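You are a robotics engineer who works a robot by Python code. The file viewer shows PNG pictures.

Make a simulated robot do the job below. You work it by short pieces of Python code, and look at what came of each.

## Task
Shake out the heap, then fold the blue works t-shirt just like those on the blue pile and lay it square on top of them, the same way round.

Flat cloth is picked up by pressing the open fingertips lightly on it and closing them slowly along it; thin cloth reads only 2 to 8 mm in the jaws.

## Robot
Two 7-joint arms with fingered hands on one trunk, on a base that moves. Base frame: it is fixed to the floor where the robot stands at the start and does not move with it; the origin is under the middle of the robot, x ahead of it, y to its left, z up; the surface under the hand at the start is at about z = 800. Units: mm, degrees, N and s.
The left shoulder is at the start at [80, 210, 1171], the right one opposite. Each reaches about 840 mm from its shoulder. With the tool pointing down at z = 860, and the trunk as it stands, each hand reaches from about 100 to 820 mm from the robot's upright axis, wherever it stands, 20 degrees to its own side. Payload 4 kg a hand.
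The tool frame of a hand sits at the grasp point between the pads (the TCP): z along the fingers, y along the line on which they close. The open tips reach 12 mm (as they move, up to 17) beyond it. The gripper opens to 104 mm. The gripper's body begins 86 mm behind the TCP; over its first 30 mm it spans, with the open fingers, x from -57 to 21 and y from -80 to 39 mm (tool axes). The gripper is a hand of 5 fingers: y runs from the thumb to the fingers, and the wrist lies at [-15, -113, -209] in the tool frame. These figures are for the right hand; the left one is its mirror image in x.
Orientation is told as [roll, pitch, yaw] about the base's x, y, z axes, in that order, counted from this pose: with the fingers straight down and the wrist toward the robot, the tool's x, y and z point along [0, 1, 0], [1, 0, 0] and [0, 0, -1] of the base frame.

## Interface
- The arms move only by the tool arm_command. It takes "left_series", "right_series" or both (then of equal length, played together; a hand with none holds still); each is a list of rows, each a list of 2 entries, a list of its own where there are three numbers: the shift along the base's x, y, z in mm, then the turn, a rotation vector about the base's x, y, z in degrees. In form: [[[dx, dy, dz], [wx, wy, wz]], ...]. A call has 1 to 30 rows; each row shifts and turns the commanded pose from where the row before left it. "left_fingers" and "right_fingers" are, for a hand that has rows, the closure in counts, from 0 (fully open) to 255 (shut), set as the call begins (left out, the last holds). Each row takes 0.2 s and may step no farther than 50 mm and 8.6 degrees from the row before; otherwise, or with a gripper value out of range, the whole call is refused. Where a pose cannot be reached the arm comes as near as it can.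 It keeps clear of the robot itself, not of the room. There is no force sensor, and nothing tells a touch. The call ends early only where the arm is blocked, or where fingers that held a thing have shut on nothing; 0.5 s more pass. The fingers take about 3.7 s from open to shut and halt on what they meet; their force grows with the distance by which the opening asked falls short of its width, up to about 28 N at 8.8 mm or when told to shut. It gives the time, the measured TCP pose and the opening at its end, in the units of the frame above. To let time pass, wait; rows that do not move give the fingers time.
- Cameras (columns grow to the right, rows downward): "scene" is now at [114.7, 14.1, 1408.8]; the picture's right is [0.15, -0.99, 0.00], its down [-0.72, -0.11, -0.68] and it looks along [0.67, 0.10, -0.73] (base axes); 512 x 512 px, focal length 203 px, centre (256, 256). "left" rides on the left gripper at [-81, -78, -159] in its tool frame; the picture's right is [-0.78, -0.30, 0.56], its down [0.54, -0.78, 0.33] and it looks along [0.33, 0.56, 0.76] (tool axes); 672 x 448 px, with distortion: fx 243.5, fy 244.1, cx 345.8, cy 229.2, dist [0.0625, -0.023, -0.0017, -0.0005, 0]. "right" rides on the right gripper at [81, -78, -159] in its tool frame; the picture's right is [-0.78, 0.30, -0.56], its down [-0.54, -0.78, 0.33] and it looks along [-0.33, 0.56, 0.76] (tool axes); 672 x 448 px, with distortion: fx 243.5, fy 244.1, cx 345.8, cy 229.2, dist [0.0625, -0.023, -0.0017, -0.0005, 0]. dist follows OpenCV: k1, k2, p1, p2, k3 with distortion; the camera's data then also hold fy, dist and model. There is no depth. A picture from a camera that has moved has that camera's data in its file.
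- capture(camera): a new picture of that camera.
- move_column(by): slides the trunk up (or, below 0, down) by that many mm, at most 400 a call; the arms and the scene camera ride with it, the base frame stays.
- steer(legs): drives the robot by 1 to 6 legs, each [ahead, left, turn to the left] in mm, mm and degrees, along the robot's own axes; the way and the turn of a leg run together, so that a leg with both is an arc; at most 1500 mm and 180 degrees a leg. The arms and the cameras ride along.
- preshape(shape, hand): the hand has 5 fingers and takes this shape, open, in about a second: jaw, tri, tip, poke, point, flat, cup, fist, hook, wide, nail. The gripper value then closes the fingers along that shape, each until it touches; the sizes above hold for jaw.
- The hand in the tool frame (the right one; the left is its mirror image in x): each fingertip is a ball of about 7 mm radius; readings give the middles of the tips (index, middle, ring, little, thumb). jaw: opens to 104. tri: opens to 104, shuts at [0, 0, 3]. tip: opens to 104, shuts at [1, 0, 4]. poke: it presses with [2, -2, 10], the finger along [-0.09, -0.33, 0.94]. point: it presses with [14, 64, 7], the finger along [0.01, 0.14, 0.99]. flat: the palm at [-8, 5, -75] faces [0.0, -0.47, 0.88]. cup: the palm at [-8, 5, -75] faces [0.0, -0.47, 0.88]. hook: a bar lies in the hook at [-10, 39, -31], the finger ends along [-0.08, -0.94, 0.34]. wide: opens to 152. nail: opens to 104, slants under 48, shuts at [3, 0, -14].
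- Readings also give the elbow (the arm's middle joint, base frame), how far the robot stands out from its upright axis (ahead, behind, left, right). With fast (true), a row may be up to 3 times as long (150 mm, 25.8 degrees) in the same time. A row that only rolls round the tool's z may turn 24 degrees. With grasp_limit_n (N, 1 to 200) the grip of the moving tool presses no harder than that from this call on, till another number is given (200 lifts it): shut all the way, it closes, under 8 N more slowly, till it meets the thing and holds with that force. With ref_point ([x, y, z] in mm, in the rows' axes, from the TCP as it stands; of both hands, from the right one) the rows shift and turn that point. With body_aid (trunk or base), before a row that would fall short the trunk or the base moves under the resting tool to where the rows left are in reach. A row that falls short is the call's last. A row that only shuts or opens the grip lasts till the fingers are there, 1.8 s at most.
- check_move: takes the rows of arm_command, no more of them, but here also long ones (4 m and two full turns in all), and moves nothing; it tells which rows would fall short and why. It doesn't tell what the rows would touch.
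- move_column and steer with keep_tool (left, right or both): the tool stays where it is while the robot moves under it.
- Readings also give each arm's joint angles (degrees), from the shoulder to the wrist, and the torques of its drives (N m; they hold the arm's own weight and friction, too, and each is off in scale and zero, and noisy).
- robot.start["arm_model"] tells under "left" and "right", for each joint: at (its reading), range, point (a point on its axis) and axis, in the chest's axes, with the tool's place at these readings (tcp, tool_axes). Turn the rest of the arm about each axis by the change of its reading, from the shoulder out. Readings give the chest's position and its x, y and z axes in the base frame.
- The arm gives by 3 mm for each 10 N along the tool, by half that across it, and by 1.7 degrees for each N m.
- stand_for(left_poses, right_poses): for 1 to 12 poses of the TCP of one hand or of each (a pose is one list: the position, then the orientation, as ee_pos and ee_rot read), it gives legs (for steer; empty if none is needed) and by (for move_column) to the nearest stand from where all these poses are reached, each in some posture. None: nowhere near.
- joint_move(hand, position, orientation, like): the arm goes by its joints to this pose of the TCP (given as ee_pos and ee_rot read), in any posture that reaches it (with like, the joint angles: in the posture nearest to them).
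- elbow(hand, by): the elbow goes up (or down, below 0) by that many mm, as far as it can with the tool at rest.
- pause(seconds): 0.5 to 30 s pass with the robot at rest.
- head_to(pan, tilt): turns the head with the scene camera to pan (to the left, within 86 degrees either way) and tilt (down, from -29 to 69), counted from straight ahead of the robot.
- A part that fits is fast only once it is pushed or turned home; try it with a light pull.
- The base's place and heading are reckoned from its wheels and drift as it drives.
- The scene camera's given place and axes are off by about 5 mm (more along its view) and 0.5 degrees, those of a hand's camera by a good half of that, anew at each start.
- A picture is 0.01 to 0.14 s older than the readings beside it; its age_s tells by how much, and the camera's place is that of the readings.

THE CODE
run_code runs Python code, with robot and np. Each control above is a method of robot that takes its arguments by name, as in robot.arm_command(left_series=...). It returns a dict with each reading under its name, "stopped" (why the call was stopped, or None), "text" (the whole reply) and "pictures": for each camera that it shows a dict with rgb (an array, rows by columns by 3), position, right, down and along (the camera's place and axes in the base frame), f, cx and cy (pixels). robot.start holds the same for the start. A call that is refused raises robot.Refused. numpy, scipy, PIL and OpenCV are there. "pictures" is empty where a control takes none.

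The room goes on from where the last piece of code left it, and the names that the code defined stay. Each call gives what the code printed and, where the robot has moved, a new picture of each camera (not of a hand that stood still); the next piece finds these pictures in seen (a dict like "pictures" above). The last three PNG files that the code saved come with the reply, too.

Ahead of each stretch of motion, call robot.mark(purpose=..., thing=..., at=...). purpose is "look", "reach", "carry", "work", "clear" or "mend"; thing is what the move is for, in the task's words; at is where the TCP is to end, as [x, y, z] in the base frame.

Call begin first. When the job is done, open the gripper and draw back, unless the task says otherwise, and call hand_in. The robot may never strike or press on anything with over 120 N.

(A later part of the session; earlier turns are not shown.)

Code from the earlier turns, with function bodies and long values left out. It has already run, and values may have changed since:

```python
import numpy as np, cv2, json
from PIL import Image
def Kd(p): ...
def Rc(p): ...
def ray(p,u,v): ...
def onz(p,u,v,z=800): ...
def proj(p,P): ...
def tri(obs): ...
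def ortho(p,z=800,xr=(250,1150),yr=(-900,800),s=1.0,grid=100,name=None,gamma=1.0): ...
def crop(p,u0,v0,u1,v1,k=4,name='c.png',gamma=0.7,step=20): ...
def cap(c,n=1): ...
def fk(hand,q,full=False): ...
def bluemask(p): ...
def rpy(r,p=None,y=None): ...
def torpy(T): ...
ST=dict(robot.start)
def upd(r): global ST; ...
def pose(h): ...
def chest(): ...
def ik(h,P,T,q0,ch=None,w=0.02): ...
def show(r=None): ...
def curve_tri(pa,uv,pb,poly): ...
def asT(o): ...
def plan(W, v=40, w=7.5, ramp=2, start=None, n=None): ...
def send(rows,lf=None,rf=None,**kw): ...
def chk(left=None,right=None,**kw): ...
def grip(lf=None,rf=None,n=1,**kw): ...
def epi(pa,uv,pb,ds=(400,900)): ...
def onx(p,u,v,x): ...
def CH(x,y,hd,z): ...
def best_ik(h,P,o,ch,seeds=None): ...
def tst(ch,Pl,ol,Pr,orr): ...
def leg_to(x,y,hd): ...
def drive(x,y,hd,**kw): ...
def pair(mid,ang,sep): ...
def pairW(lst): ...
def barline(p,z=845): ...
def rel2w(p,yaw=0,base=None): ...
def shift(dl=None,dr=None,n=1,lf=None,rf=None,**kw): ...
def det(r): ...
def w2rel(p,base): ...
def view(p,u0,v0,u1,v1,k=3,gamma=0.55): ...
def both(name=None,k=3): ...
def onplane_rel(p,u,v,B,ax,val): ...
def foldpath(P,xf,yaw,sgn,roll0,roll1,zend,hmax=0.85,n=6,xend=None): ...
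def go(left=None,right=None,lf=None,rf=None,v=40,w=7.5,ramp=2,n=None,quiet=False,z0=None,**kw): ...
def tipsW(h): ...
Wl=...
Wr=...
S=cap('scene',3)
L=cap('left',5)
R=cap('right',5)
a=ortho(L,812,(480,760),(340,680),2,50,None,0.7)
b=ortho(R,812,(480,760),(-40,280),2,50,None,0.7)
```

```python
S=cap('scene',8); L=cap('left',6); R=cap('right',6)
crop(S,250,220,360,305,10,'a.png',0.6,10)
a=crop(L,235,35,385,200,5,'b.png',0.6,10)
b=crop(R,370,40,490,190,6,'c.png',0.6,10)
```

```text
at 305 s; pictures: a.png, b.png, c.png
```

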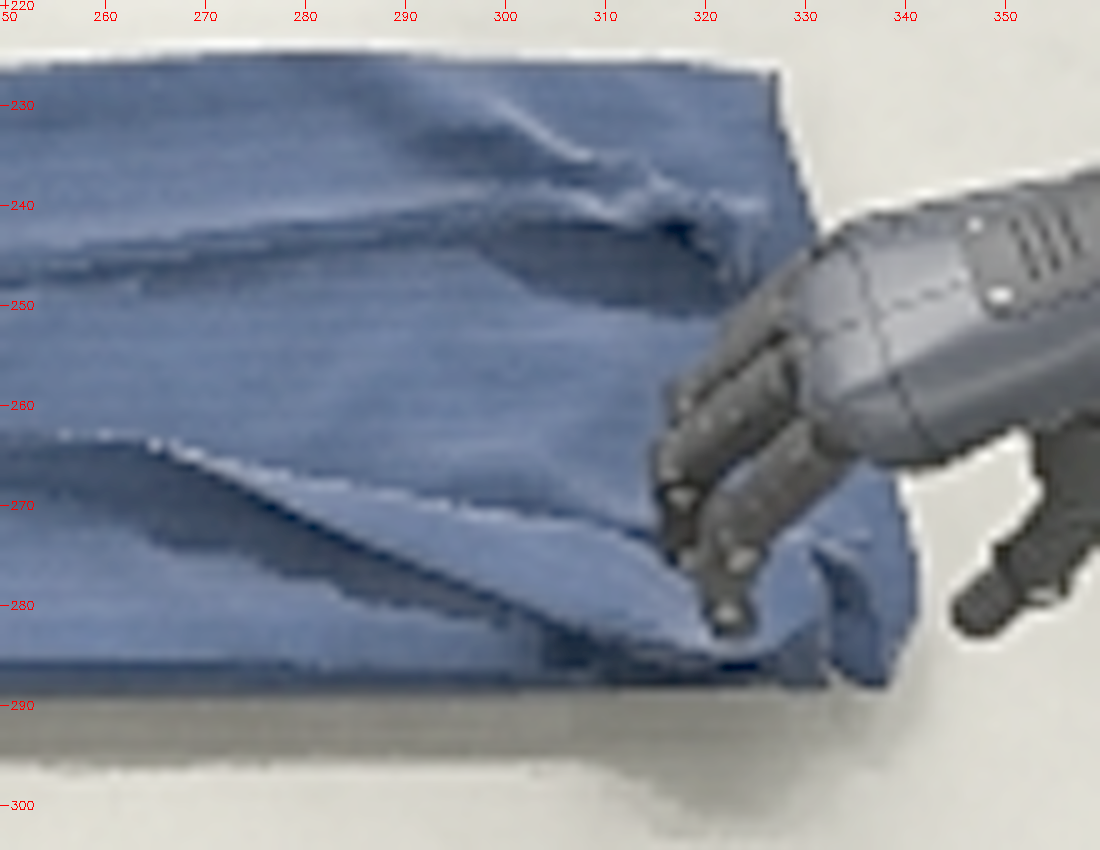

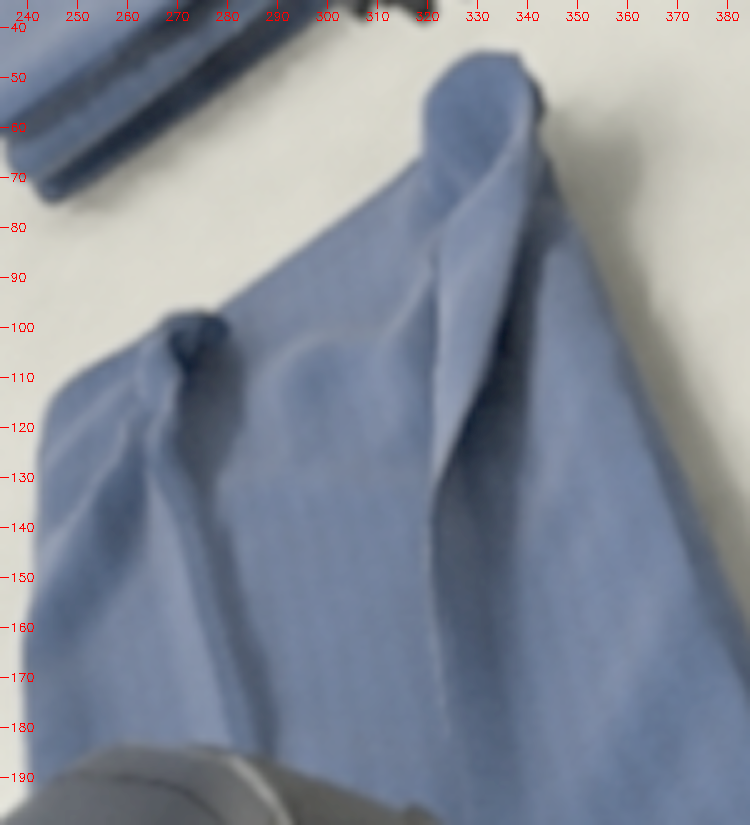

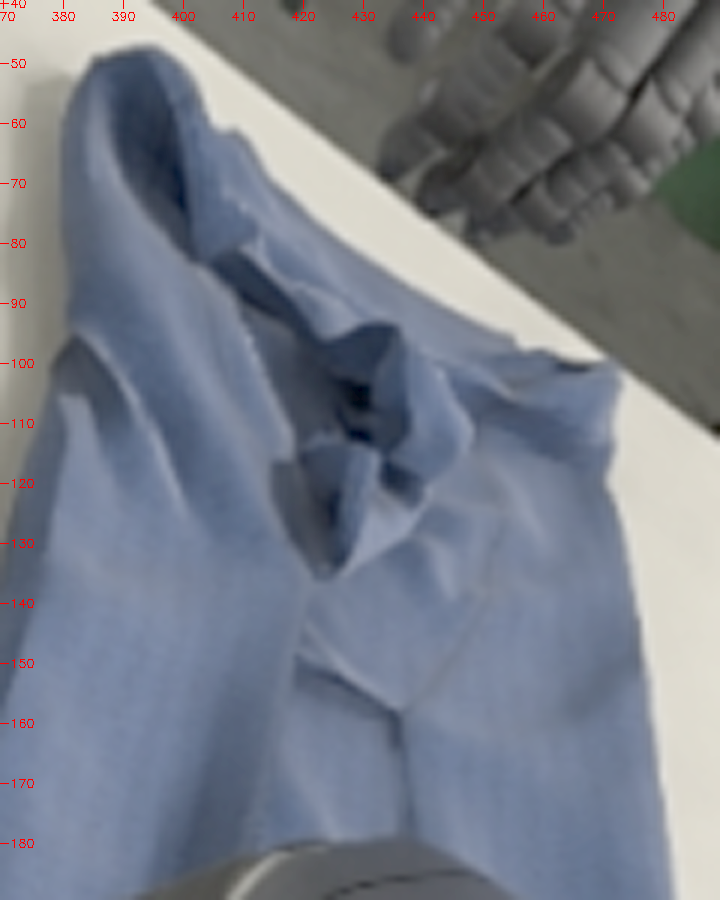

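```python
robot.mark(purpose="work",thing="curled edge of the near flap of the blue t-shirt",at=[600,275,831])
Wl=[([585,476,850],[-3,0,-86]),([595,472,832],[-2,0,-86]),([645,474,832],[-2,0,-86])]
Wr=[([495,72,852],[2,0,86]),([500,76,831],[0,0,86]),([560,74,830],[0,0,86])]
go(left=Wl,right=Wr,v=18)
S=cap('scene',3)
ortho(S,805,(400,900),(-100,780),1.4,100,'o.png',0.7)
both('b.png')
```

```text
t 307.7 stopped: None base [146.1, 275.7, 0.0] chest z 1155.7
  left [644.8, 474.2, 831.5] [-2.1, -0.2, -86.1] w 55.1 q [49.5, 86.4, -109.6, 74.2, -48.6, 58.4, 101.8] elb [410.0, 727.0, 1144.0]
  right [560.7, 74.0, 829.1] [0.0, 0.0, 86.0] w 51.7 q [64.4, 86.1, -111.1, 96.0, 121.2, -51.4, -72.1] elb [340.0, -212.0, 1143.0]
at 308 s; pictures: scene, right, left, o.png, b.png
```

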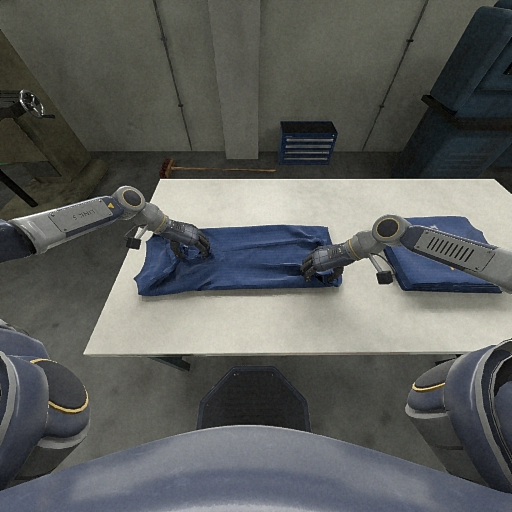

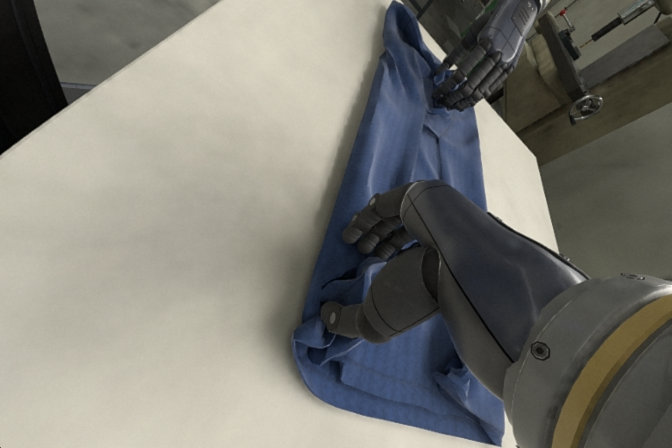

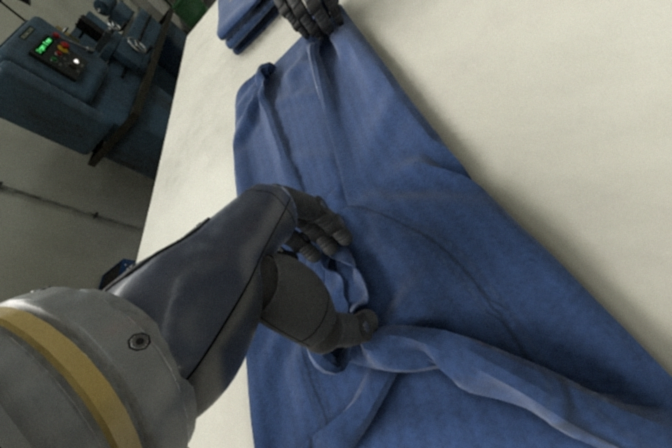

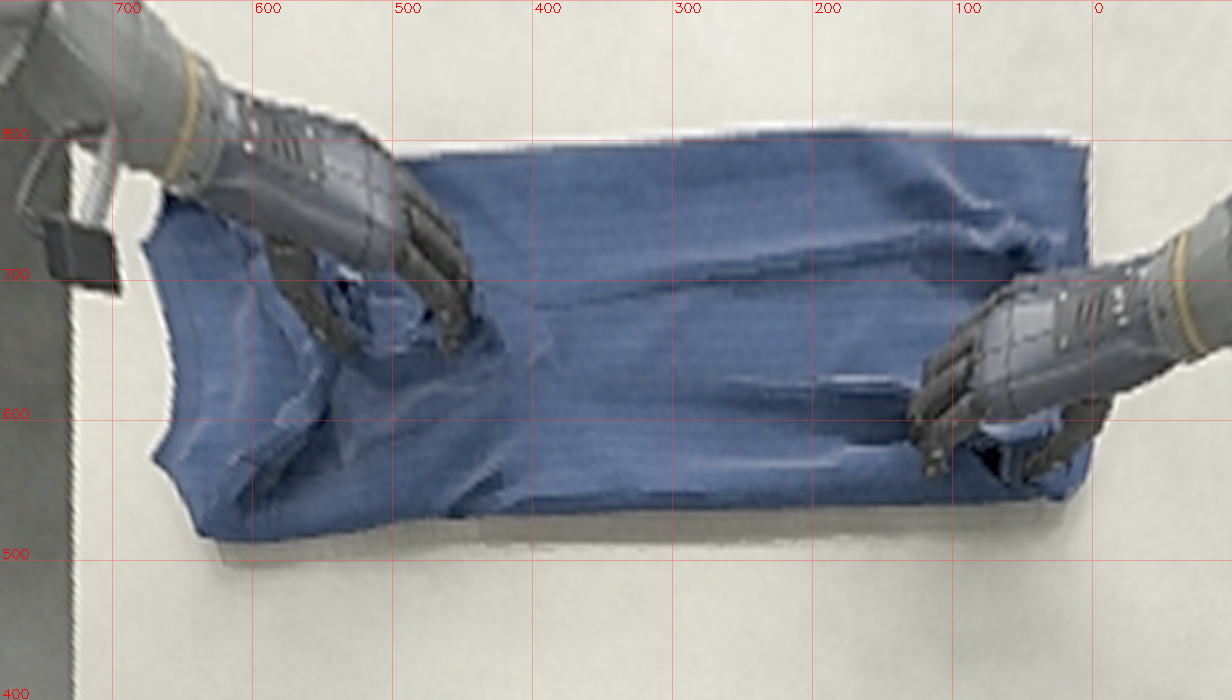

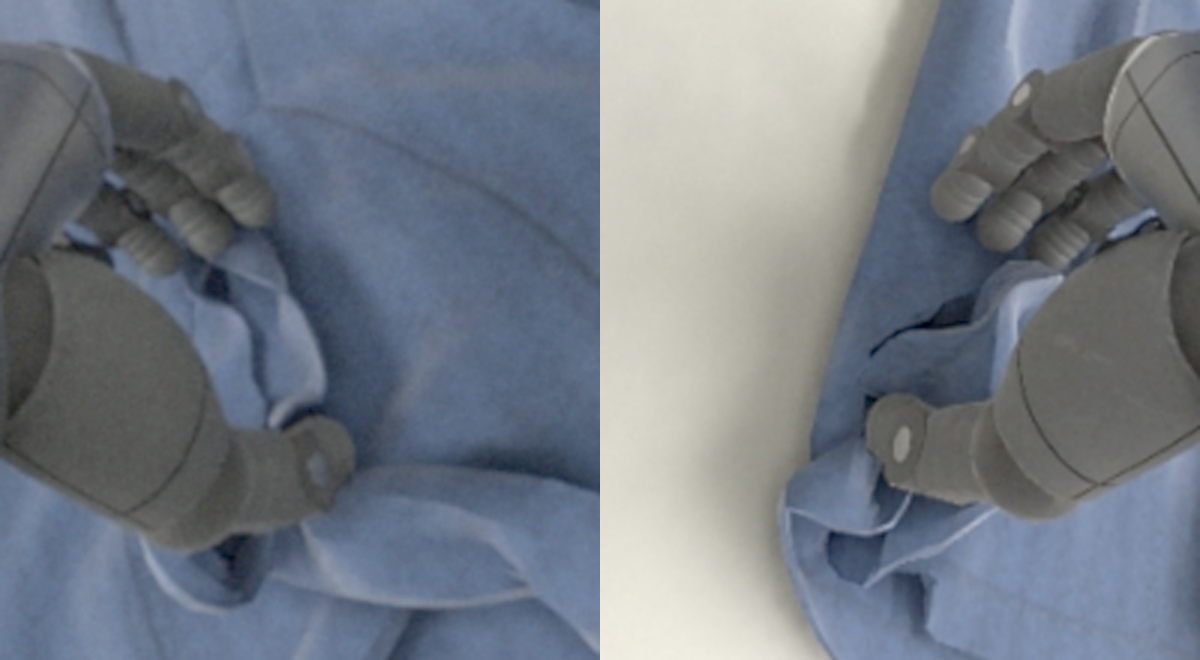

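```python
go(left=[([682,476,834],[-2,0,-86])],right=[([595,68,832],[0,0,86])],v=12)
S=cap('scene',3)
ortho(S,805,(400,900),(-100,780),1.4,100,'o.png',0.7)
both('b.png')
```

```text
t 309.5 stopped: None base [146.1, 275.7, 0.0] chest z 1156.3
  left [682.2, 475.7, 833.6] [-2.1, -0.2, -86.1] w 55.1 q [43.7, 85.3, -107.8, 63.4, -46.9, 62.8, 98.8] elb [433.0, 707.0, 1138.0]
  right [594.7, 67.8, 832.0] [-0.1, 0.0, 86.0] w 51.7 q [60.2, 85.3, -108.8, 88.1, 123.5, -55.0, -74.7] elb [360.0, -203.0, 1138.0]
at 309 s; pictures: scene, right, left, o.png, b.png
```

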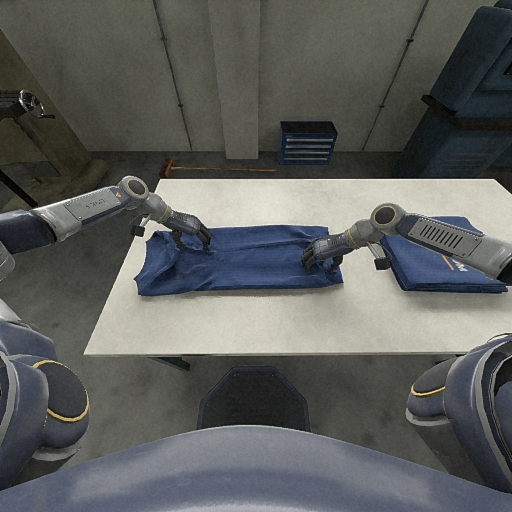

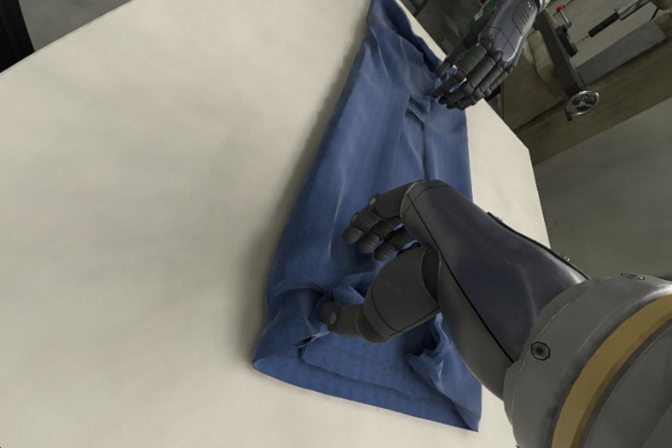

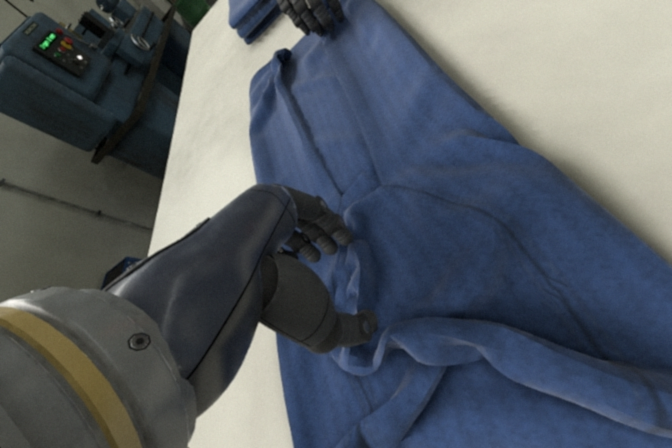

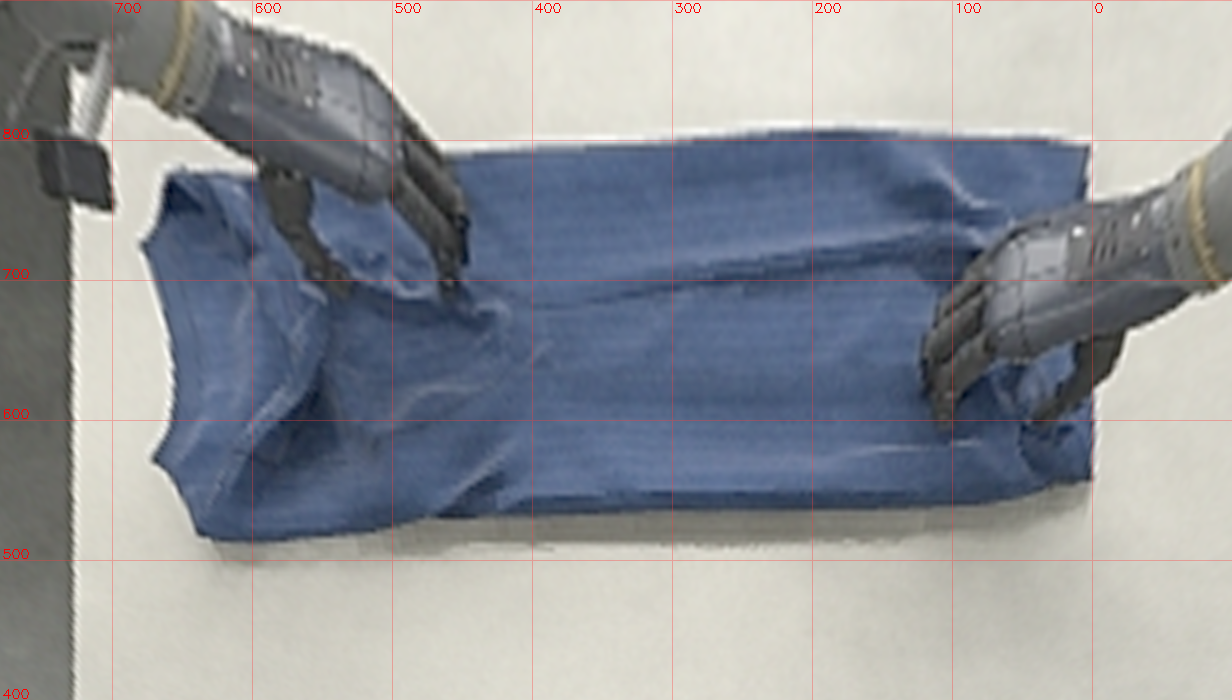

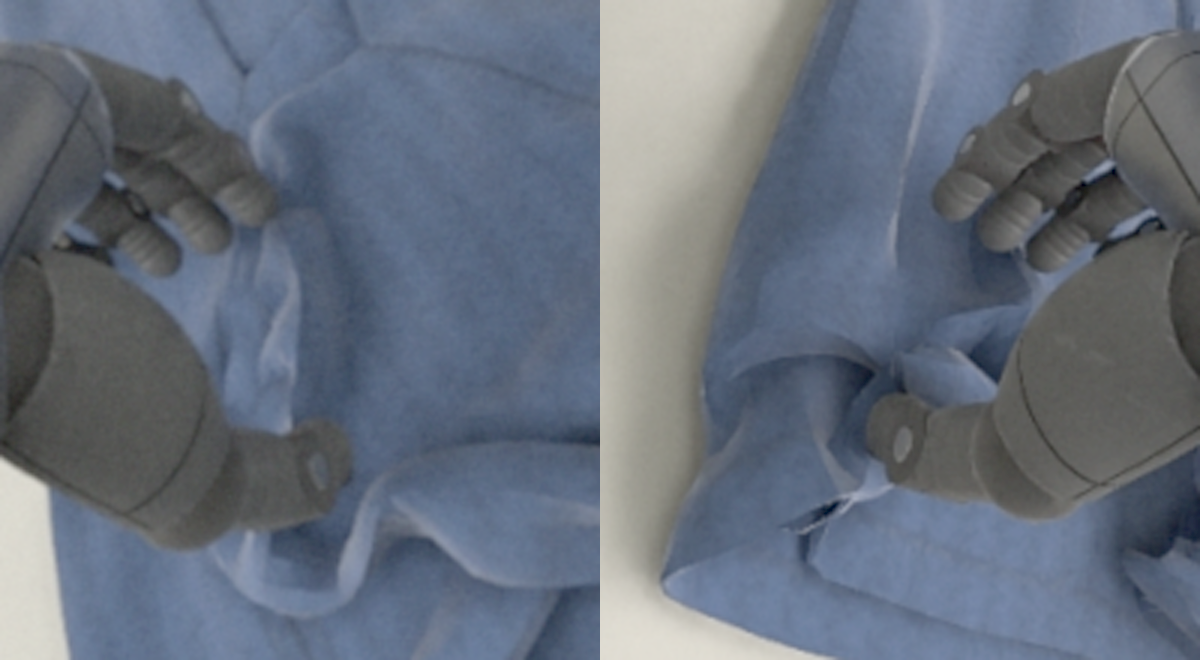

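```python
robot.mark(purpose="clear",thing="near flap of the blue t-shirt",at=[680,280,920])
go(left=[([705,486,836],[-1,0,-86]),([722,500,848],[0,0,-85]),([725,560,920],[5,0,-80])],right=[([603,62,841],[0,0,86]),([614,54,856],[0,0,86]),([625,0,920],[-3,0,82])],v=18)
S=cap('scene',3)
ortho(S,806,(400,900),(-100,780),1.4,100,'o.png',0.7)
L=cap('left',5); R=cap('right',5)
a=ortho(L,812,(480,830),(340,700),2,50,None,0.7); b=ortho(R,810,(480,830),(-40,280),2,50,None,0.7)
Image.fromarray(np.hstack([a,b])).save('b.png')
```

```text
t 312.0 stopped: None base [146.1, 275.7, 0.0] chest z 1156.1
  left [725.2, 560.1, 920.6] [4.9, 0.3, -80.0] w 55.1 q [49.7, 93.6, -102.2, 58.0, -44.3, 69.0, 96.1] elb [408.0, 728.0, 1179.0]
  right [624.9, -0.0, 919.9] [-3.1, 0.0, 82.1] w 51.7 q [66.1, 94.0, -99.7, 83.1, 130.8, -65.7, -77.7] elb [331.0, -214.0, 1181.0]
at 312 s; pictures: scene, right, left, o.png, b.png
```

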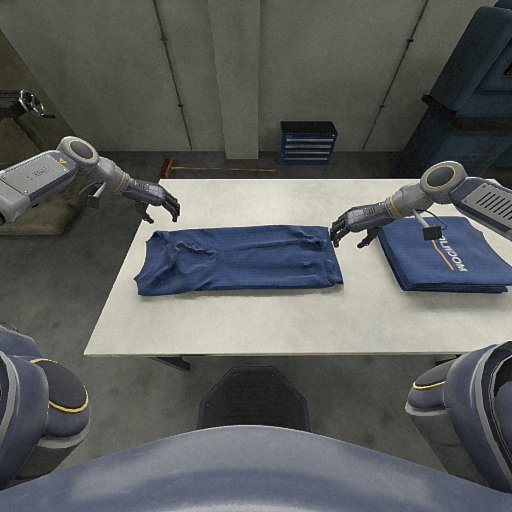

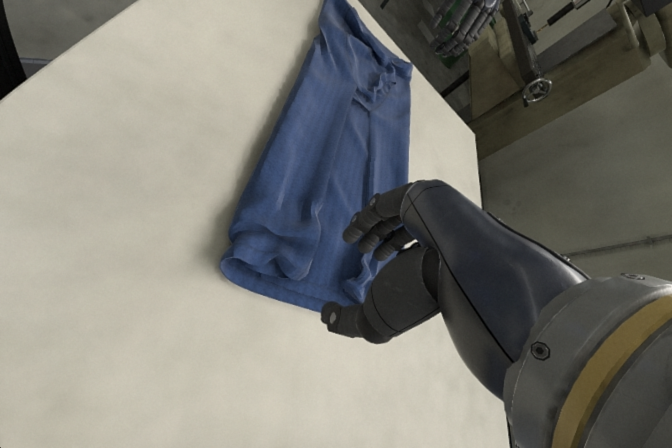

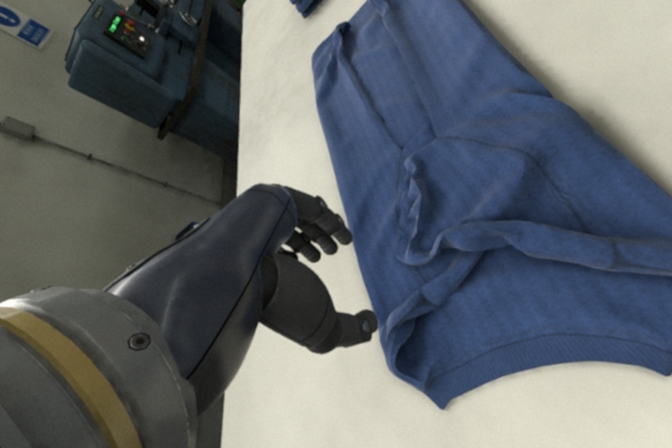

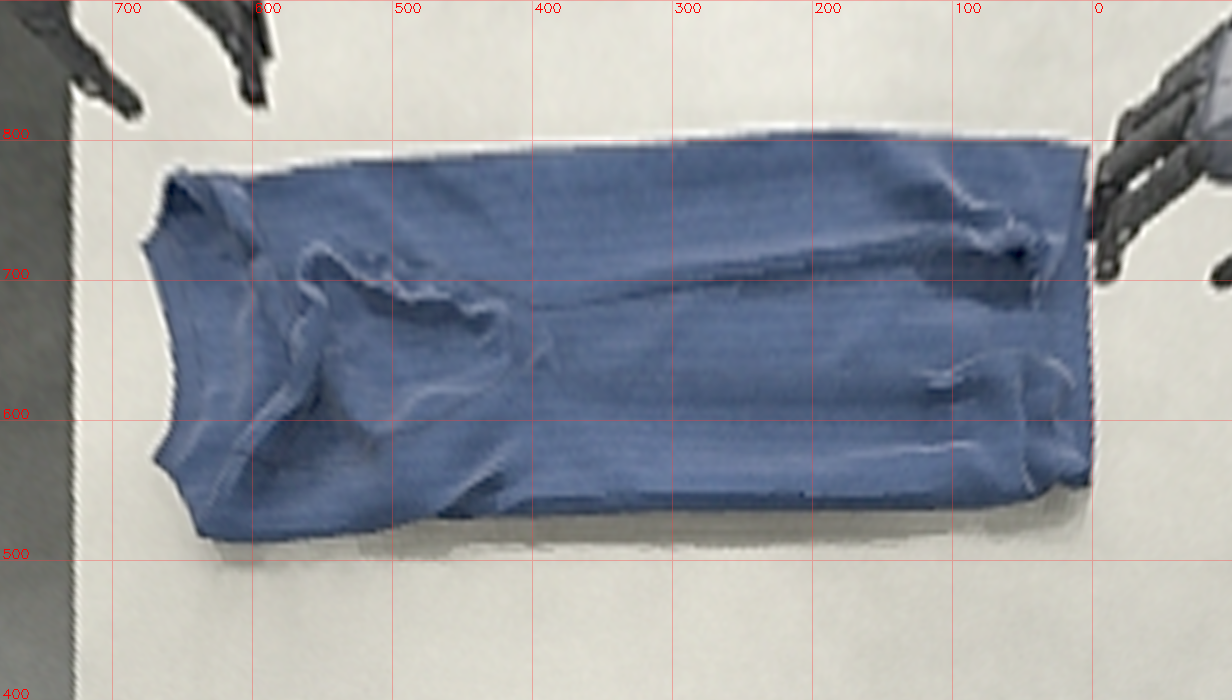

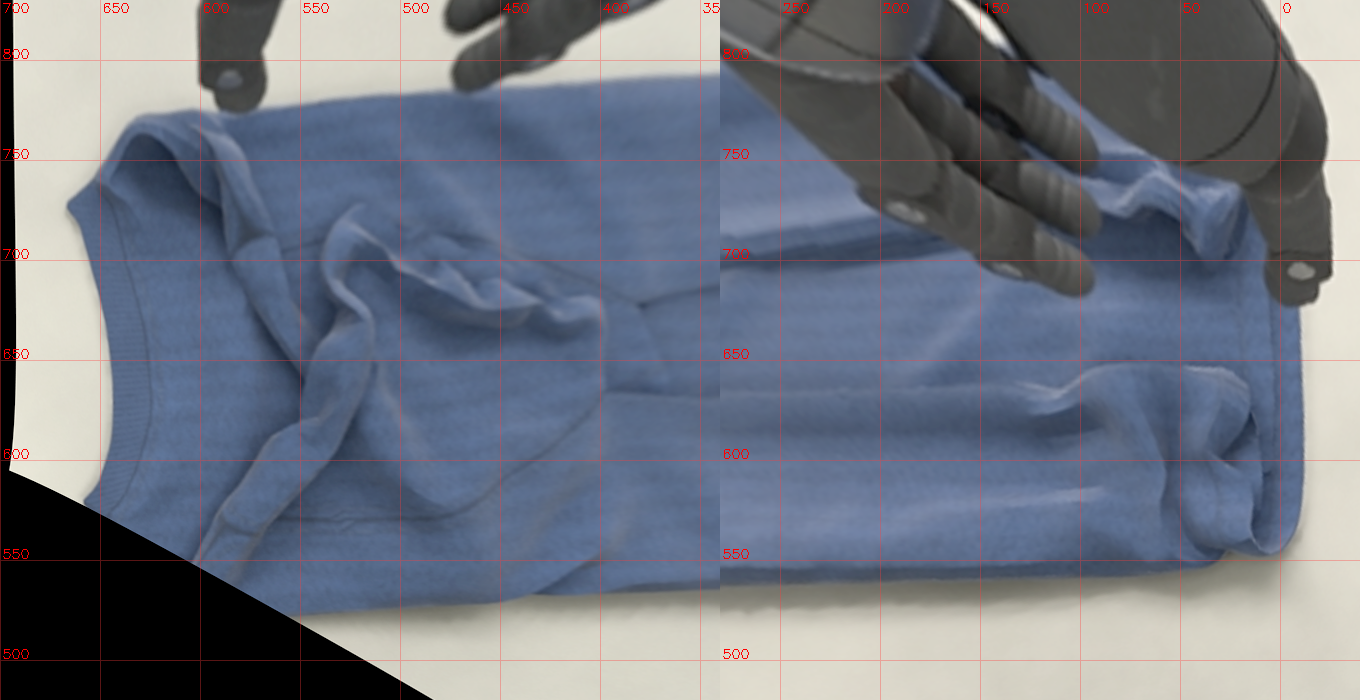

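```python
print(ST['trunk travel left (down, up)'])
def scan(ch,path):
    qs={h:np.array(ST[h+'_joint angles']) for h in('left','right')}
    for Pl,ol,Pr,orr in path:
        s=''
        for h,P,o in(('left',Pl,ol),('right',Pr,orr)):
            q,e,el=ik(h,P,asT(o),qs[h],ch); qs[h]=q
            s+=f' | {h[0]} {np.round(q).astype(int).tolist()} e{e:.0f} el{np.round(el).astype(int).tolist()}'
        print(s)
path=[([535,625,812],[0,0,-85],[752,625,812],[0,0,80]),
      ([541,455,955],[0,0,-85],[758,455,955],[0,0,80]),
      ([548,305,1090],[0,0,-85],[766,305,1090],[0,-10,80]),
      ([555,175,970],[0,10,-85],[773,175,970],[0,-15,80]),
      ([562,45,848],[0,20,-85],[780,45,848],[0,-20,80]),
      ([562,-40,840],[0,5,-85],[780,-40,840],[0,-5,80])]
for b in [(200,330,0,1200),(240,330,0,1200),(240,330,0,1260),(220,380,10,1230)]:
    print(b); scan(CH(*b),path)
```

```text
[-532.0, 308.0]
(200, 330, 0, 1200)
 | l [82, 84, -124, 96, -55, 51, 86] e0 el[305, 838, 1181] | r [-38, 73, -100, 4, 130, -43, -54] e30 el[519, 282, 1117]
 | l [60, 109, -112, 119, -48, 35, 124] e0 el[403, 793, 1306] | r [-1, 94, -107, 51, 127, -48, -41] e0 el[579, 103, 1225]
 | l [36, 122, -89, 109, -48, 45, 161] e0 el[475, 703, 1360] | r [29, 102, -92, 66, 136, -60, -51] e0 el[528, -40, 1261]
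 | l [-12, 120, -128, 88, -47, 32, 170] e0 el[530, 499, 1362] | r [44, 84, -93, 62, 136, -65, -76] e0 el[482, -102, 1169]
 | l [-44, 90, -133, 37, -48, 50, 165] e0 el[507, 343, 1216] | r [40, 70, -90, 24, 139, -84, -108] e0 el[483, -78, 1097]
 | l [-50, 82, -126, 22, -45, 39, 156] e0 el[485, 321, 1173] | r [36, 75, -96, 11, 133, -88, -112] e0 el[503, -68, 1123]
(240, 330, 0, 1200)
 | l [88, 86, -128, 102, -57, 48, 84] e0 el[313, 840, 1191] | r [-41, 73, -101, 4, 130, -44, -52] e7 el[552, 292, 1116]
 | l [64, 113, -114, 127, -48, 29, 124] e0 el[425, 791, 1327] | r [3, 97, -110, 64, 126, -42, -33] e0 el[616, 86, 1246]
 | l [38, 122, -84, 117, -52, 44, 170] e1 el[510, 711, 1359] | r [34, 104, -91, 78, 136, -56, -46] e0 el[549, -62, 1271]
 | l [-15, 122, -130, 92, -44, 29, 170] e15 el[563, 491, 1371] | r [51, 84, -94, 74, 135, -61, -73] e0 el[493, -125, 1171]
 | l [-47, 96, -143, 46, -40, 43, 170] e0 el[531, 330, 1247] | r [52, 69, -94, 42, 137, -78, -104] e0 el[477, -114, 1093]
 | l [-51, 88, -138, 34, -39, 32, 165] e0 el[519, 314, 1204] | r [51, 75, -98, 35, 131, -81, -105] e0 el[489, -118, 1125]
(240, 330, 0, 1260)
 | l [86, 78, -133, 94, -58, 45, 79] e0 el[327, 836, 1211] | r [-41, 67, -100, 4, 131, -37, -56] e24 el[544, 286, 1148]
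 | l [55, 108, -130, 124, -49, 17, 118] e0 el[470, 777, 1368] | r [1, 91, -115, 61, 126, -37, -37] e0 el[620, 95, 1275]
 | l [33, 122, -99, 120, -58, 30, 170] e1 el[522, 692, 1423] | r [34, 99, -97, 79, 134, -49, -51] e0 el[554, -64, 1307]
 | l [-24, 120, -145, 93, -39, 16, 170] e3 el[553, 445, 1426] | r [50, 79, -99, 70, 135, -57, -79] e0 el[495, -119, 1204]
 | l [-50, 87, -145, 39, -39, 40, 167] e0 el[524, 318, 1262] | r [46, 64, -95, 30, 139, -79, -113] e0 el[493, -89, 1130]
 | l [-54, 78, -137, 23, -36, 31, 158] e0 el[503, 306, 1212] | r [45, 69, -100, 22, 133, -80, -113] e0 el[507, -92, 1157]
(220, 380, 10, 1230)
 | l [63, 79, -126, 95, -61, 42, 95] e0 el[336, 888, 1185] | r [-12, 73, -110, 33, 123, -34, -42] e0 el[611, 275, 1149]
 | l [33, 107, -119, 114, -56, 25, 137] e0 el[459, 806, 1327] | r [25, 95, -112, 76, 123, -38, -36] e0 el[619, 92, 1266]
 | l [9, 122, -102, 102, -50, 37, 164] e0 el[495, 699, 1394] | r [56, 99, -91, 83, 135, -58, -54] e0 el[528, -40, 1278]
 | l [-32, 110, -129, 72, -51, 36, 170] e0 el[527, 511, 1343] | r [68, 80, -95, 71, 134, -67, -82] e0 el[474, -76, 1181]
 | l [-67, 77, -125, 4, -48, 57, 153] e19 el[435, 360, 1175] | r [60, 67, -93, 24, 137, -89, -116] e0 el[500, -37, 1115]
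 | l [-69, 75, -119, 4, -46, 40, 149] e41 el[427, 359, 1160] | r [53, 72, -98, 8, 132, -92, -121] e0 el[530, -24, 1138]
at 312 s; pictures: none, as the robot has not moved
```

```python
def scan(ch,path,q0=None):
    qs=q0 or {h:np.array(ST[h+'_joint angles']) for h in('left','right')}
    qs=dict(qs)
    for Pl,ol,Pr,orr in path:
        s=''
        for h,P,o in(('left',Pl,ol),('right',Pr,orr)):
            q,e,el=ik(h,P,asT(o),qs[h],ch); qs[h]=q
            s+=f' | {h[0]} {np.round(q).astype(int).tolist()} e{e:.0f} el{np.round(el).astype(int).tolist()}'
        print(s)
    return qs
pA=[([535,625,812],[0,0,-75],[752,625,812],[0,0,72]),
      ([541,455,955],[0,0,-72],[758,455,955],[0,0,72]),
      ([548,305,1090],[0,0,-70],[766,305,1090],[0,-10,72])]
pB=[([548,305,1090],[0,0,-70],[766,305,1090],[0,-10,72]),
      ([555,175,970],[0,10,-78],[773,175,970],[0,-15,80]),
      ([562,45,848],[0,20,-85],[780,45,848],[0,-20,85]),
      ([562,-40,840],[0,5,-85],[780,-40,840],[0,-5,85])]
for cz in (1160,1230):
  for nm,q0 in (('flipped',None),('unflipped',{'left':np.array([82,84,-124,96,125,-51,-94]),'right':np.array(ST['right_joint angles'])})):
    print(nm,cz); q=scan(CH(210,420,0,cz),pA,q0); print(' -'); scan(CH(220,130,0,cz),pB,q)
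```

```text
flipped 1160
 | l [73, 96, -130, 115, -57, 26, 112] e0 el[363, 918, 1204] | r [-16, 82, -112, 39, 120, -36, -29] e0 el[582, 273, 1126]
 | l [44, 122, -108, 124, -62, 21, 170] e9 el[457, 817, 1326] | r [17, 101, -106, 71, 124, -46, -30] e0 el[564, 104, 1224]
 | l [20, 122, -93, 96, -46, 46, 170] e67 el[521, 736, 1321] | r [44, 105, -86, 72, 136, -64, -47] e0 el[487, -6, 1235]
 -
 | l [83, 107, -65, 118, -45, 70, 151] e0 el[317, 628, 1242] | r [0, 109, -98, 56, 125, -50, -21] e0 el[583, -100, 1260]
 | l [40, 122, -101, 119, -60, 40, 170] e0 el[483, 515, 1322] | r [24, 89, -92, 70, 127, -47, -49] e0 el[567, -219, 1156]
 | l [-17, 117, -143, 93, -47, 26, 170] e0 el[551, 274, 1313] | r [37, 70, -90, 58, 131, -61, -84] e0 el[514, -265, 1056]
 | l [-21, 112, -144, 88, -46, 11, 170] e0 el[558, 251, 1287] | r [40, 77, -96, 58, 125, -66, -80] e0 el[511, -285, 1097]
unflipped 1160
 | l [74, 95, -129, 115, 121, -27, -67] e0 el[359, 919, 1199] | r [-16, 82, -112, 39, 120, -36, -29] e0 el[582, 273, 1126]
 | l [43, 122, -108, 126, 109, -22, 0] e0 el[460, 814, 1325] | r [17, 101, -106, 71, 124, -46, -30] e0 el[564, 104, 1224]
 | l [16, 122, -84, 102, 109, -54, 23] e0 el[531, 717, 1319] | r [44, 105, -86, 72, 136, -64, -47] e0 el[487, -6, 1235]
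 -
 | l [75, 93, -56, 118, 123, -83, -18] e0 el[363, 633, 1165] | r [0, 109, -98, 56, 125, -50, -21] e0 el[583, -100, 1260]
 | l [40, 90, -81, 119, 94, -70, 1] e0 el[517, 548, 1158] | r [24, 89, -92, 70, 127, -47, -49] e0 el[567, -219, 1156]
 | l [4, 80, -97, 93, 78, -67, 6] e0 el[594, 380, 1112] | r [37, 70, -90, 58, 131, -61, -84] e0 el[514, -265, 1056]
 | l [-1, 74, -95, 88, 71, -53, 7] e0 el[589, 355, 1080] | r [40, 77, -96, 58, 125, -66, -80] e0 el[511, -285, 1097]
flipped 1230
 | l [69, 86, -138, 106, -59, 20, 106] e0 el[384, 915, 1223] | r [-21, 72, -109, 27, 124, -34, -40] e0 el[566, 294, 1146]
 | l [27, 122, -135, 122, -65, 0, 170] e11 el[504, 753, 1402] | r [16, 95, -112, 69, 123, -39, -34] e0 el[573, 111, 1262]
 | l [15, 122, -107, 100, -46, 32, 170] e58 el[527, 714, 1395] | r [44, 99, -92, 76, 134, -57, -52] e0 el[488, -12, 1278]
 -
 | l [85, 112, -83, 124, -45, 53, 140] e0 el[305, 619, 1341] | r [0, 104, -104, 60, 125, -41, -22] e0 el[590, -103, 1306]
 | l [28, 122, -123, 118, -64, 22, 170] e2 el[512, 469, 1400] | r [23, 82, -97, 68, 127, -42, -56] e0 el[567, -215, 1191]
 | l [-17, 105, -145, 86, -54, 22, 170] e10 el[576, 264, 1323] | r [33, 63, -92, 48, 133, -60, -94] e0 el[514, -244, 1096]
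 | l [-22, 99, -145, 81, -53, 8, 170] e6 el[576, 240, 1296] | r [37, 71, -99, 50, 126, -62, -88] e0 el[515, -268, 1134]
unflipped 1230
 | l [71, 84, -137, 106, 117, -22, -71] e0 el[376, 917, 1215] | r [-21, 72, -109, 27, 124, -34, -40] e0 el[566, 294, 1146]
 | l [47, 86, -106, 124, 72, -43, 10] e0 el[481, 861, 1215] | r [16, 95, -112, 69, 123, -39, -34] e0 el[573, 111, 1262]
 | l [13, 105, -86, 107, 88, -57, 30] e0 el[569, 714, 1306] | r [44, 99, -92, 76, 134, -57, -52] e0 el[488, -12, 1278]
 -
 | l [76, 81, -66, 124, 110, -80, -21] e0 el[352, 630, 1174] | r [0, 104, -104, 60, 125, -41, -22] e0 el[590, -103, 1306]
 | l [41, 73, -88, 119, 76, -72, -2] e0 el[502, 543, 1142] | r [23, 82, -97, 68, 127, -42, -56] e0 el[567, -215, 1191]
 | l [5, 65, -96, 88, 65, -67, 1] e0 el[571, 381, 1107] | r [33, 63, -92, 48, 133, -60, -94] e0 el[514, -244, 1096]
 | l [-1, 60, -92, 82, 60, -52, 0] e0 el[560, 355, 1080] | r [37, 71, -99, 50, 126, -62, -88] e0 el[515, -268, 1134]
at 312 s; pictures: none, as the robot has not moved
```

```python
robot.mark(purpose="reach",thing="shoulder corners of the blue t-shirt",at=[535,628,930])
drive(210,420,0)
r=upd(robot.joint_move(hand='left',position=[535,635,930],orientation=[0,0,-75],like=[74,100,-120,120,121,-35,-60])); show(r)
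```

```text
t 314.0 stopped: None base [211.5, 418.4, -0.1] chest z 1156.1
  left [787.7, 700.8, 920.4] [4.8, 0.3, -79.9] w 55.1 q [49.7, 93.6, -102.2, 58.0, -44.3, 69.0, 96.1] elb [471.0, 868.0, 1179.0]
  right [688.5, 140.7, 920.2] [-3.1, 0.0, 82.2] w 51.7 q [66.0, 94.0, -99.7, 83.1, 130.8, -65.8, -77.6] elb [395.0, -74.0, 1181.0]
t 318.5 stopped: None base [211.5, 418.4, -0.1] chest z 1155.9
  left [534.9, 634.8, 930.1] [-0.1, 0.0, -75.3] w 55.1 q [87.2, 102.9, -101.6, 121.6, 127.9, -49.4, -59.2] elb [287.0, 919.0, 1227.0]
  right [688.5, 140.5, 920.3] [-3.1, 0.0, 82.2] w 51.7 q [65.9, 94.0, -99.7, 82.8, 130.9, -65.9, -77.6] elb [395.9, -74.0, 1180.0]
at 318 s; pictures: scene, right, left
```

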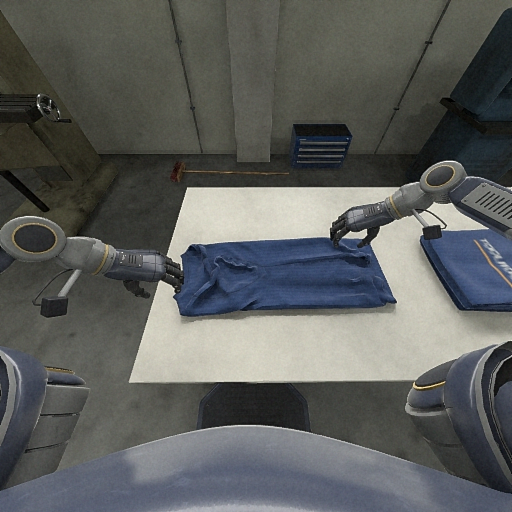

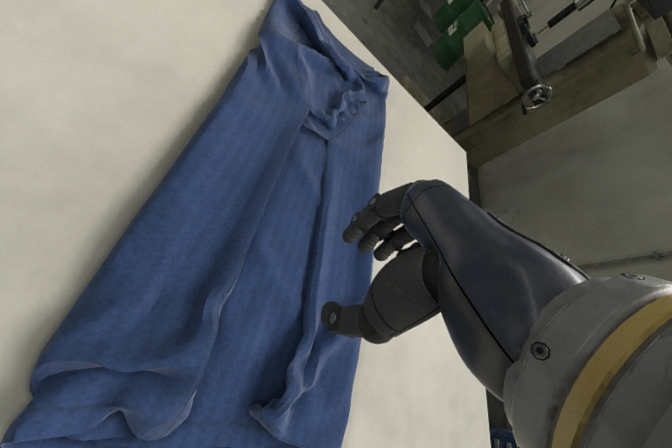

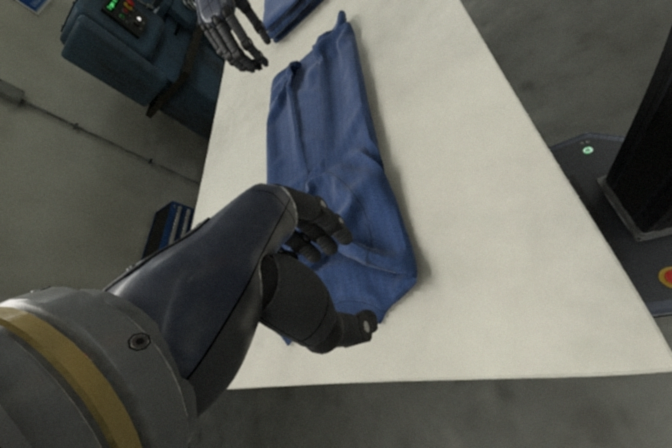

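```python
S=cap('scene',5); L=cap('left',5); R=cap('right',5)
ortho(S,806,(400,900),(-100,780),1.4,50,'o.png',0.7)
a=ortho(L,806,(470,830),(400,720),2,50,None,0.7); b=ortho(R,812,(470,830),(340,700),2,50,None,0.7)
Image.fromarray(np.hstack([a,b])).save('b.png')
chk(left=[([535,628,880],[0,0,-75]),([535,625,812],[0,0,-75]),([541,455,955],[0,0,-72]),([548,305,1090],[0,0,-72])],right=[([750,560,900],[0,0,72]),([752,625,812],[0,0,72]),([758,455,955],[0,0,72]),([766,305,1090],[0,-10,72])])
```

```text
every row is in reach
left fingertips at the last pose, as now bent (base frame): [[553.0, 270.0, 1086.0], [569.0, 275.0, 1086.0], [586.0, 280.0, 1090.0], [600.0, 283.0, 1102.0], [537.0, 339.0, 1087.0]]
right fingertips at the last pose, as now bent (base frame): [[770.0, 339.0, 1091.0], [786.0, 333.0, 1092.0], [802.0, 328.0, 1095.0], [816.0, 323.0, 1107.0], [756.0, 274.0, 1081.0]]
at 318 s; pictures: scene, o.png, b.png
```

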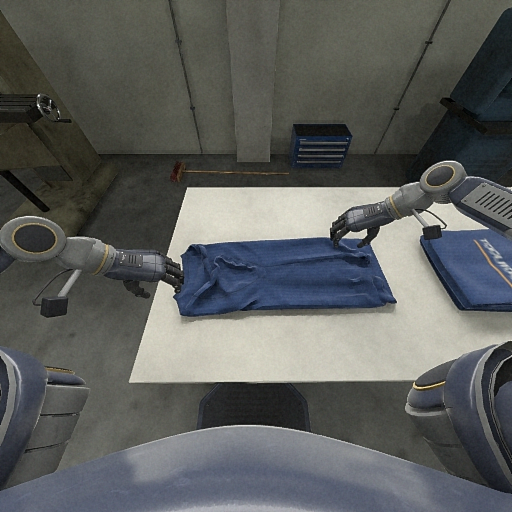

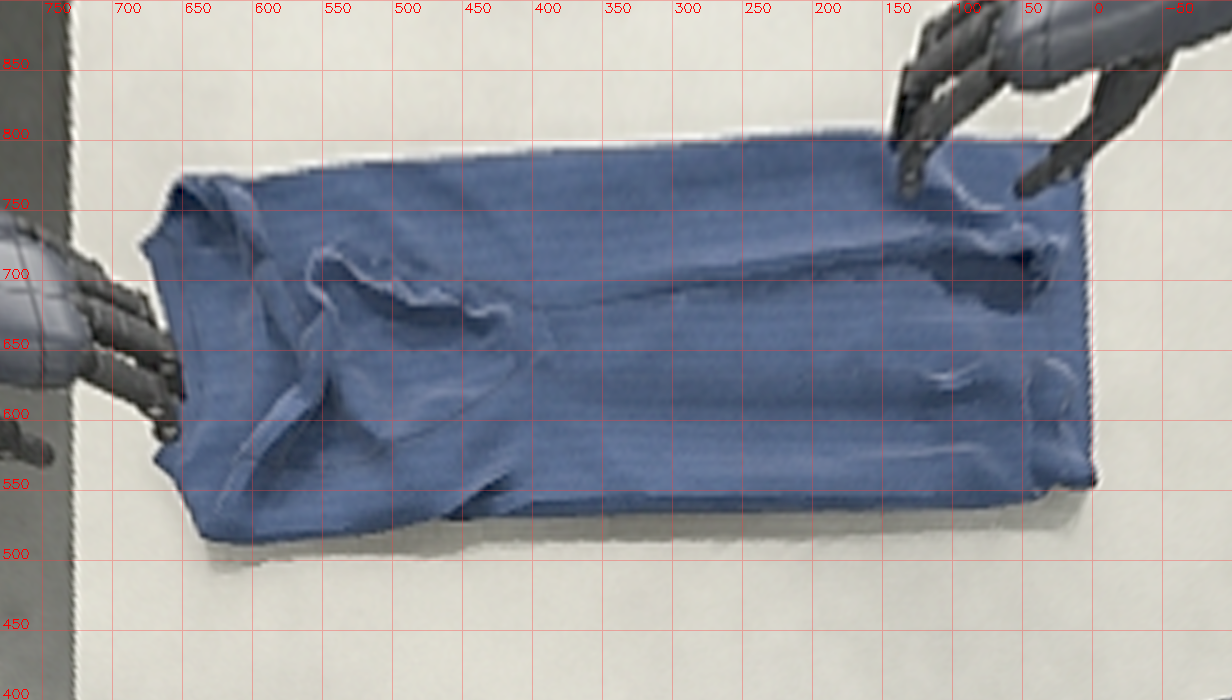

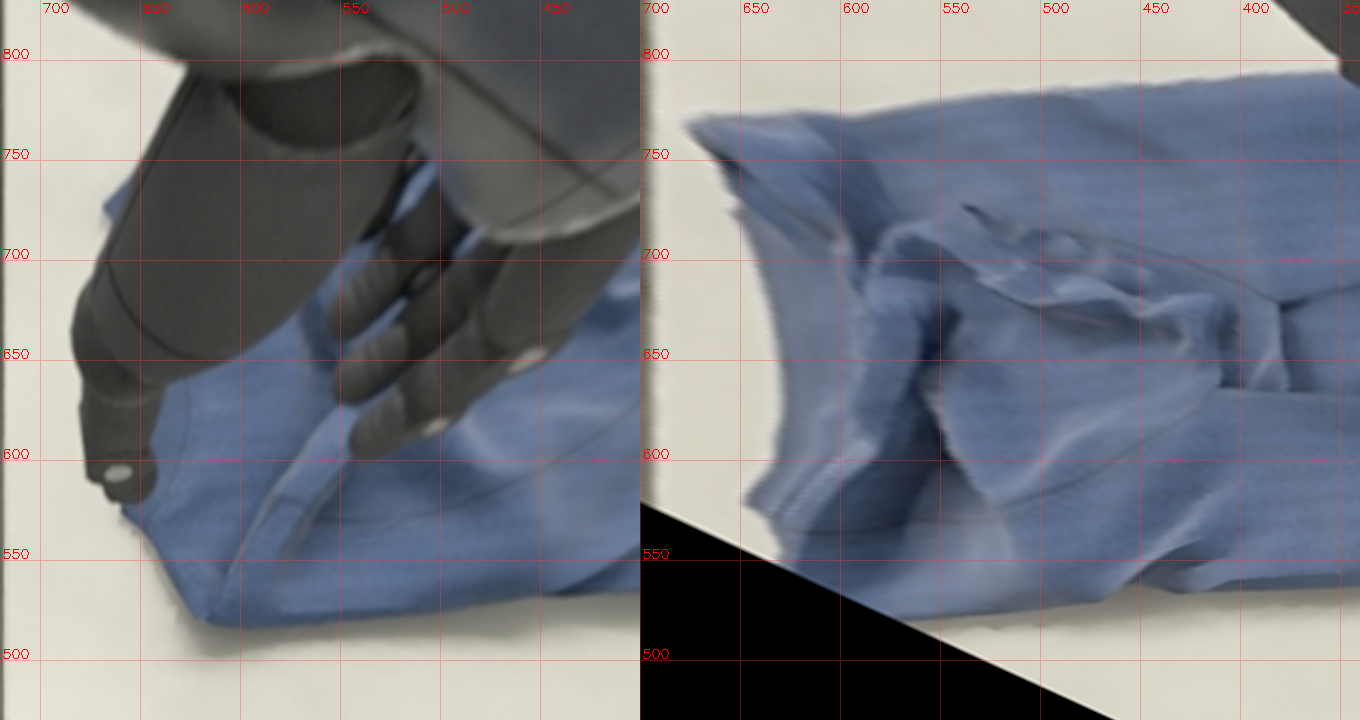

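```python
robot.mark(purpose="reach",thing="shoulder corners of the blue t-shirt",at=[645,616,812])
go(left=[([536,620,895],[0,-3,-75]),([537,610,842],[0,-6,-74])],right=[([745,560,905],[0,2,76]),([752,624,848],[0,3,75])],lf=110,rf=110,v=42)
L=cap('left',3); R=cap('right',3)
a=ortho(L,805,(480,660),(520,720),3,50,None,0.7); b=ortho(R,805,(660,840),(520,720),3,50,None,0.7)
Image.fromarray(np.hstack([a,b])).save('o.png'); both('b.png')
print(tipsW('left')); print(tipsW('right'))
```

```text
t 322.6 stopped: None base [211.5, 418.4, -0.1] chest z 1154.9
  left [536.9, 610.5, 842.5] [0.1, -5.8, -73.6] w 57.8 q [84.1, 88.8, -118.5, 118.5, 115.9, -36.2, -63.3] elb [306.0, 927.0, 1158.0]
  right [751.3, 624.5, 847.9] [0.0, 3.1, 75.1] w 58.5 q [-16.8, 87.5, -111.4, 39.1, 122.0, -43.6, -29.8] elb [584.0, 276.0, 1149.0]
[[541. 573. 842.]
 [558. 578. 842.]
 [574. 583. 846.]
 [589. 587. 859.]
 [527. 645. 836.]]
[[755. 662. 842.]
 [771. 657. 843.]
 [788. 653. 845.]
 [802. 653. 858.]
 [741. 588. 847.]]
at 323 s; pictures: scene, right, left, o.png, b.png
```

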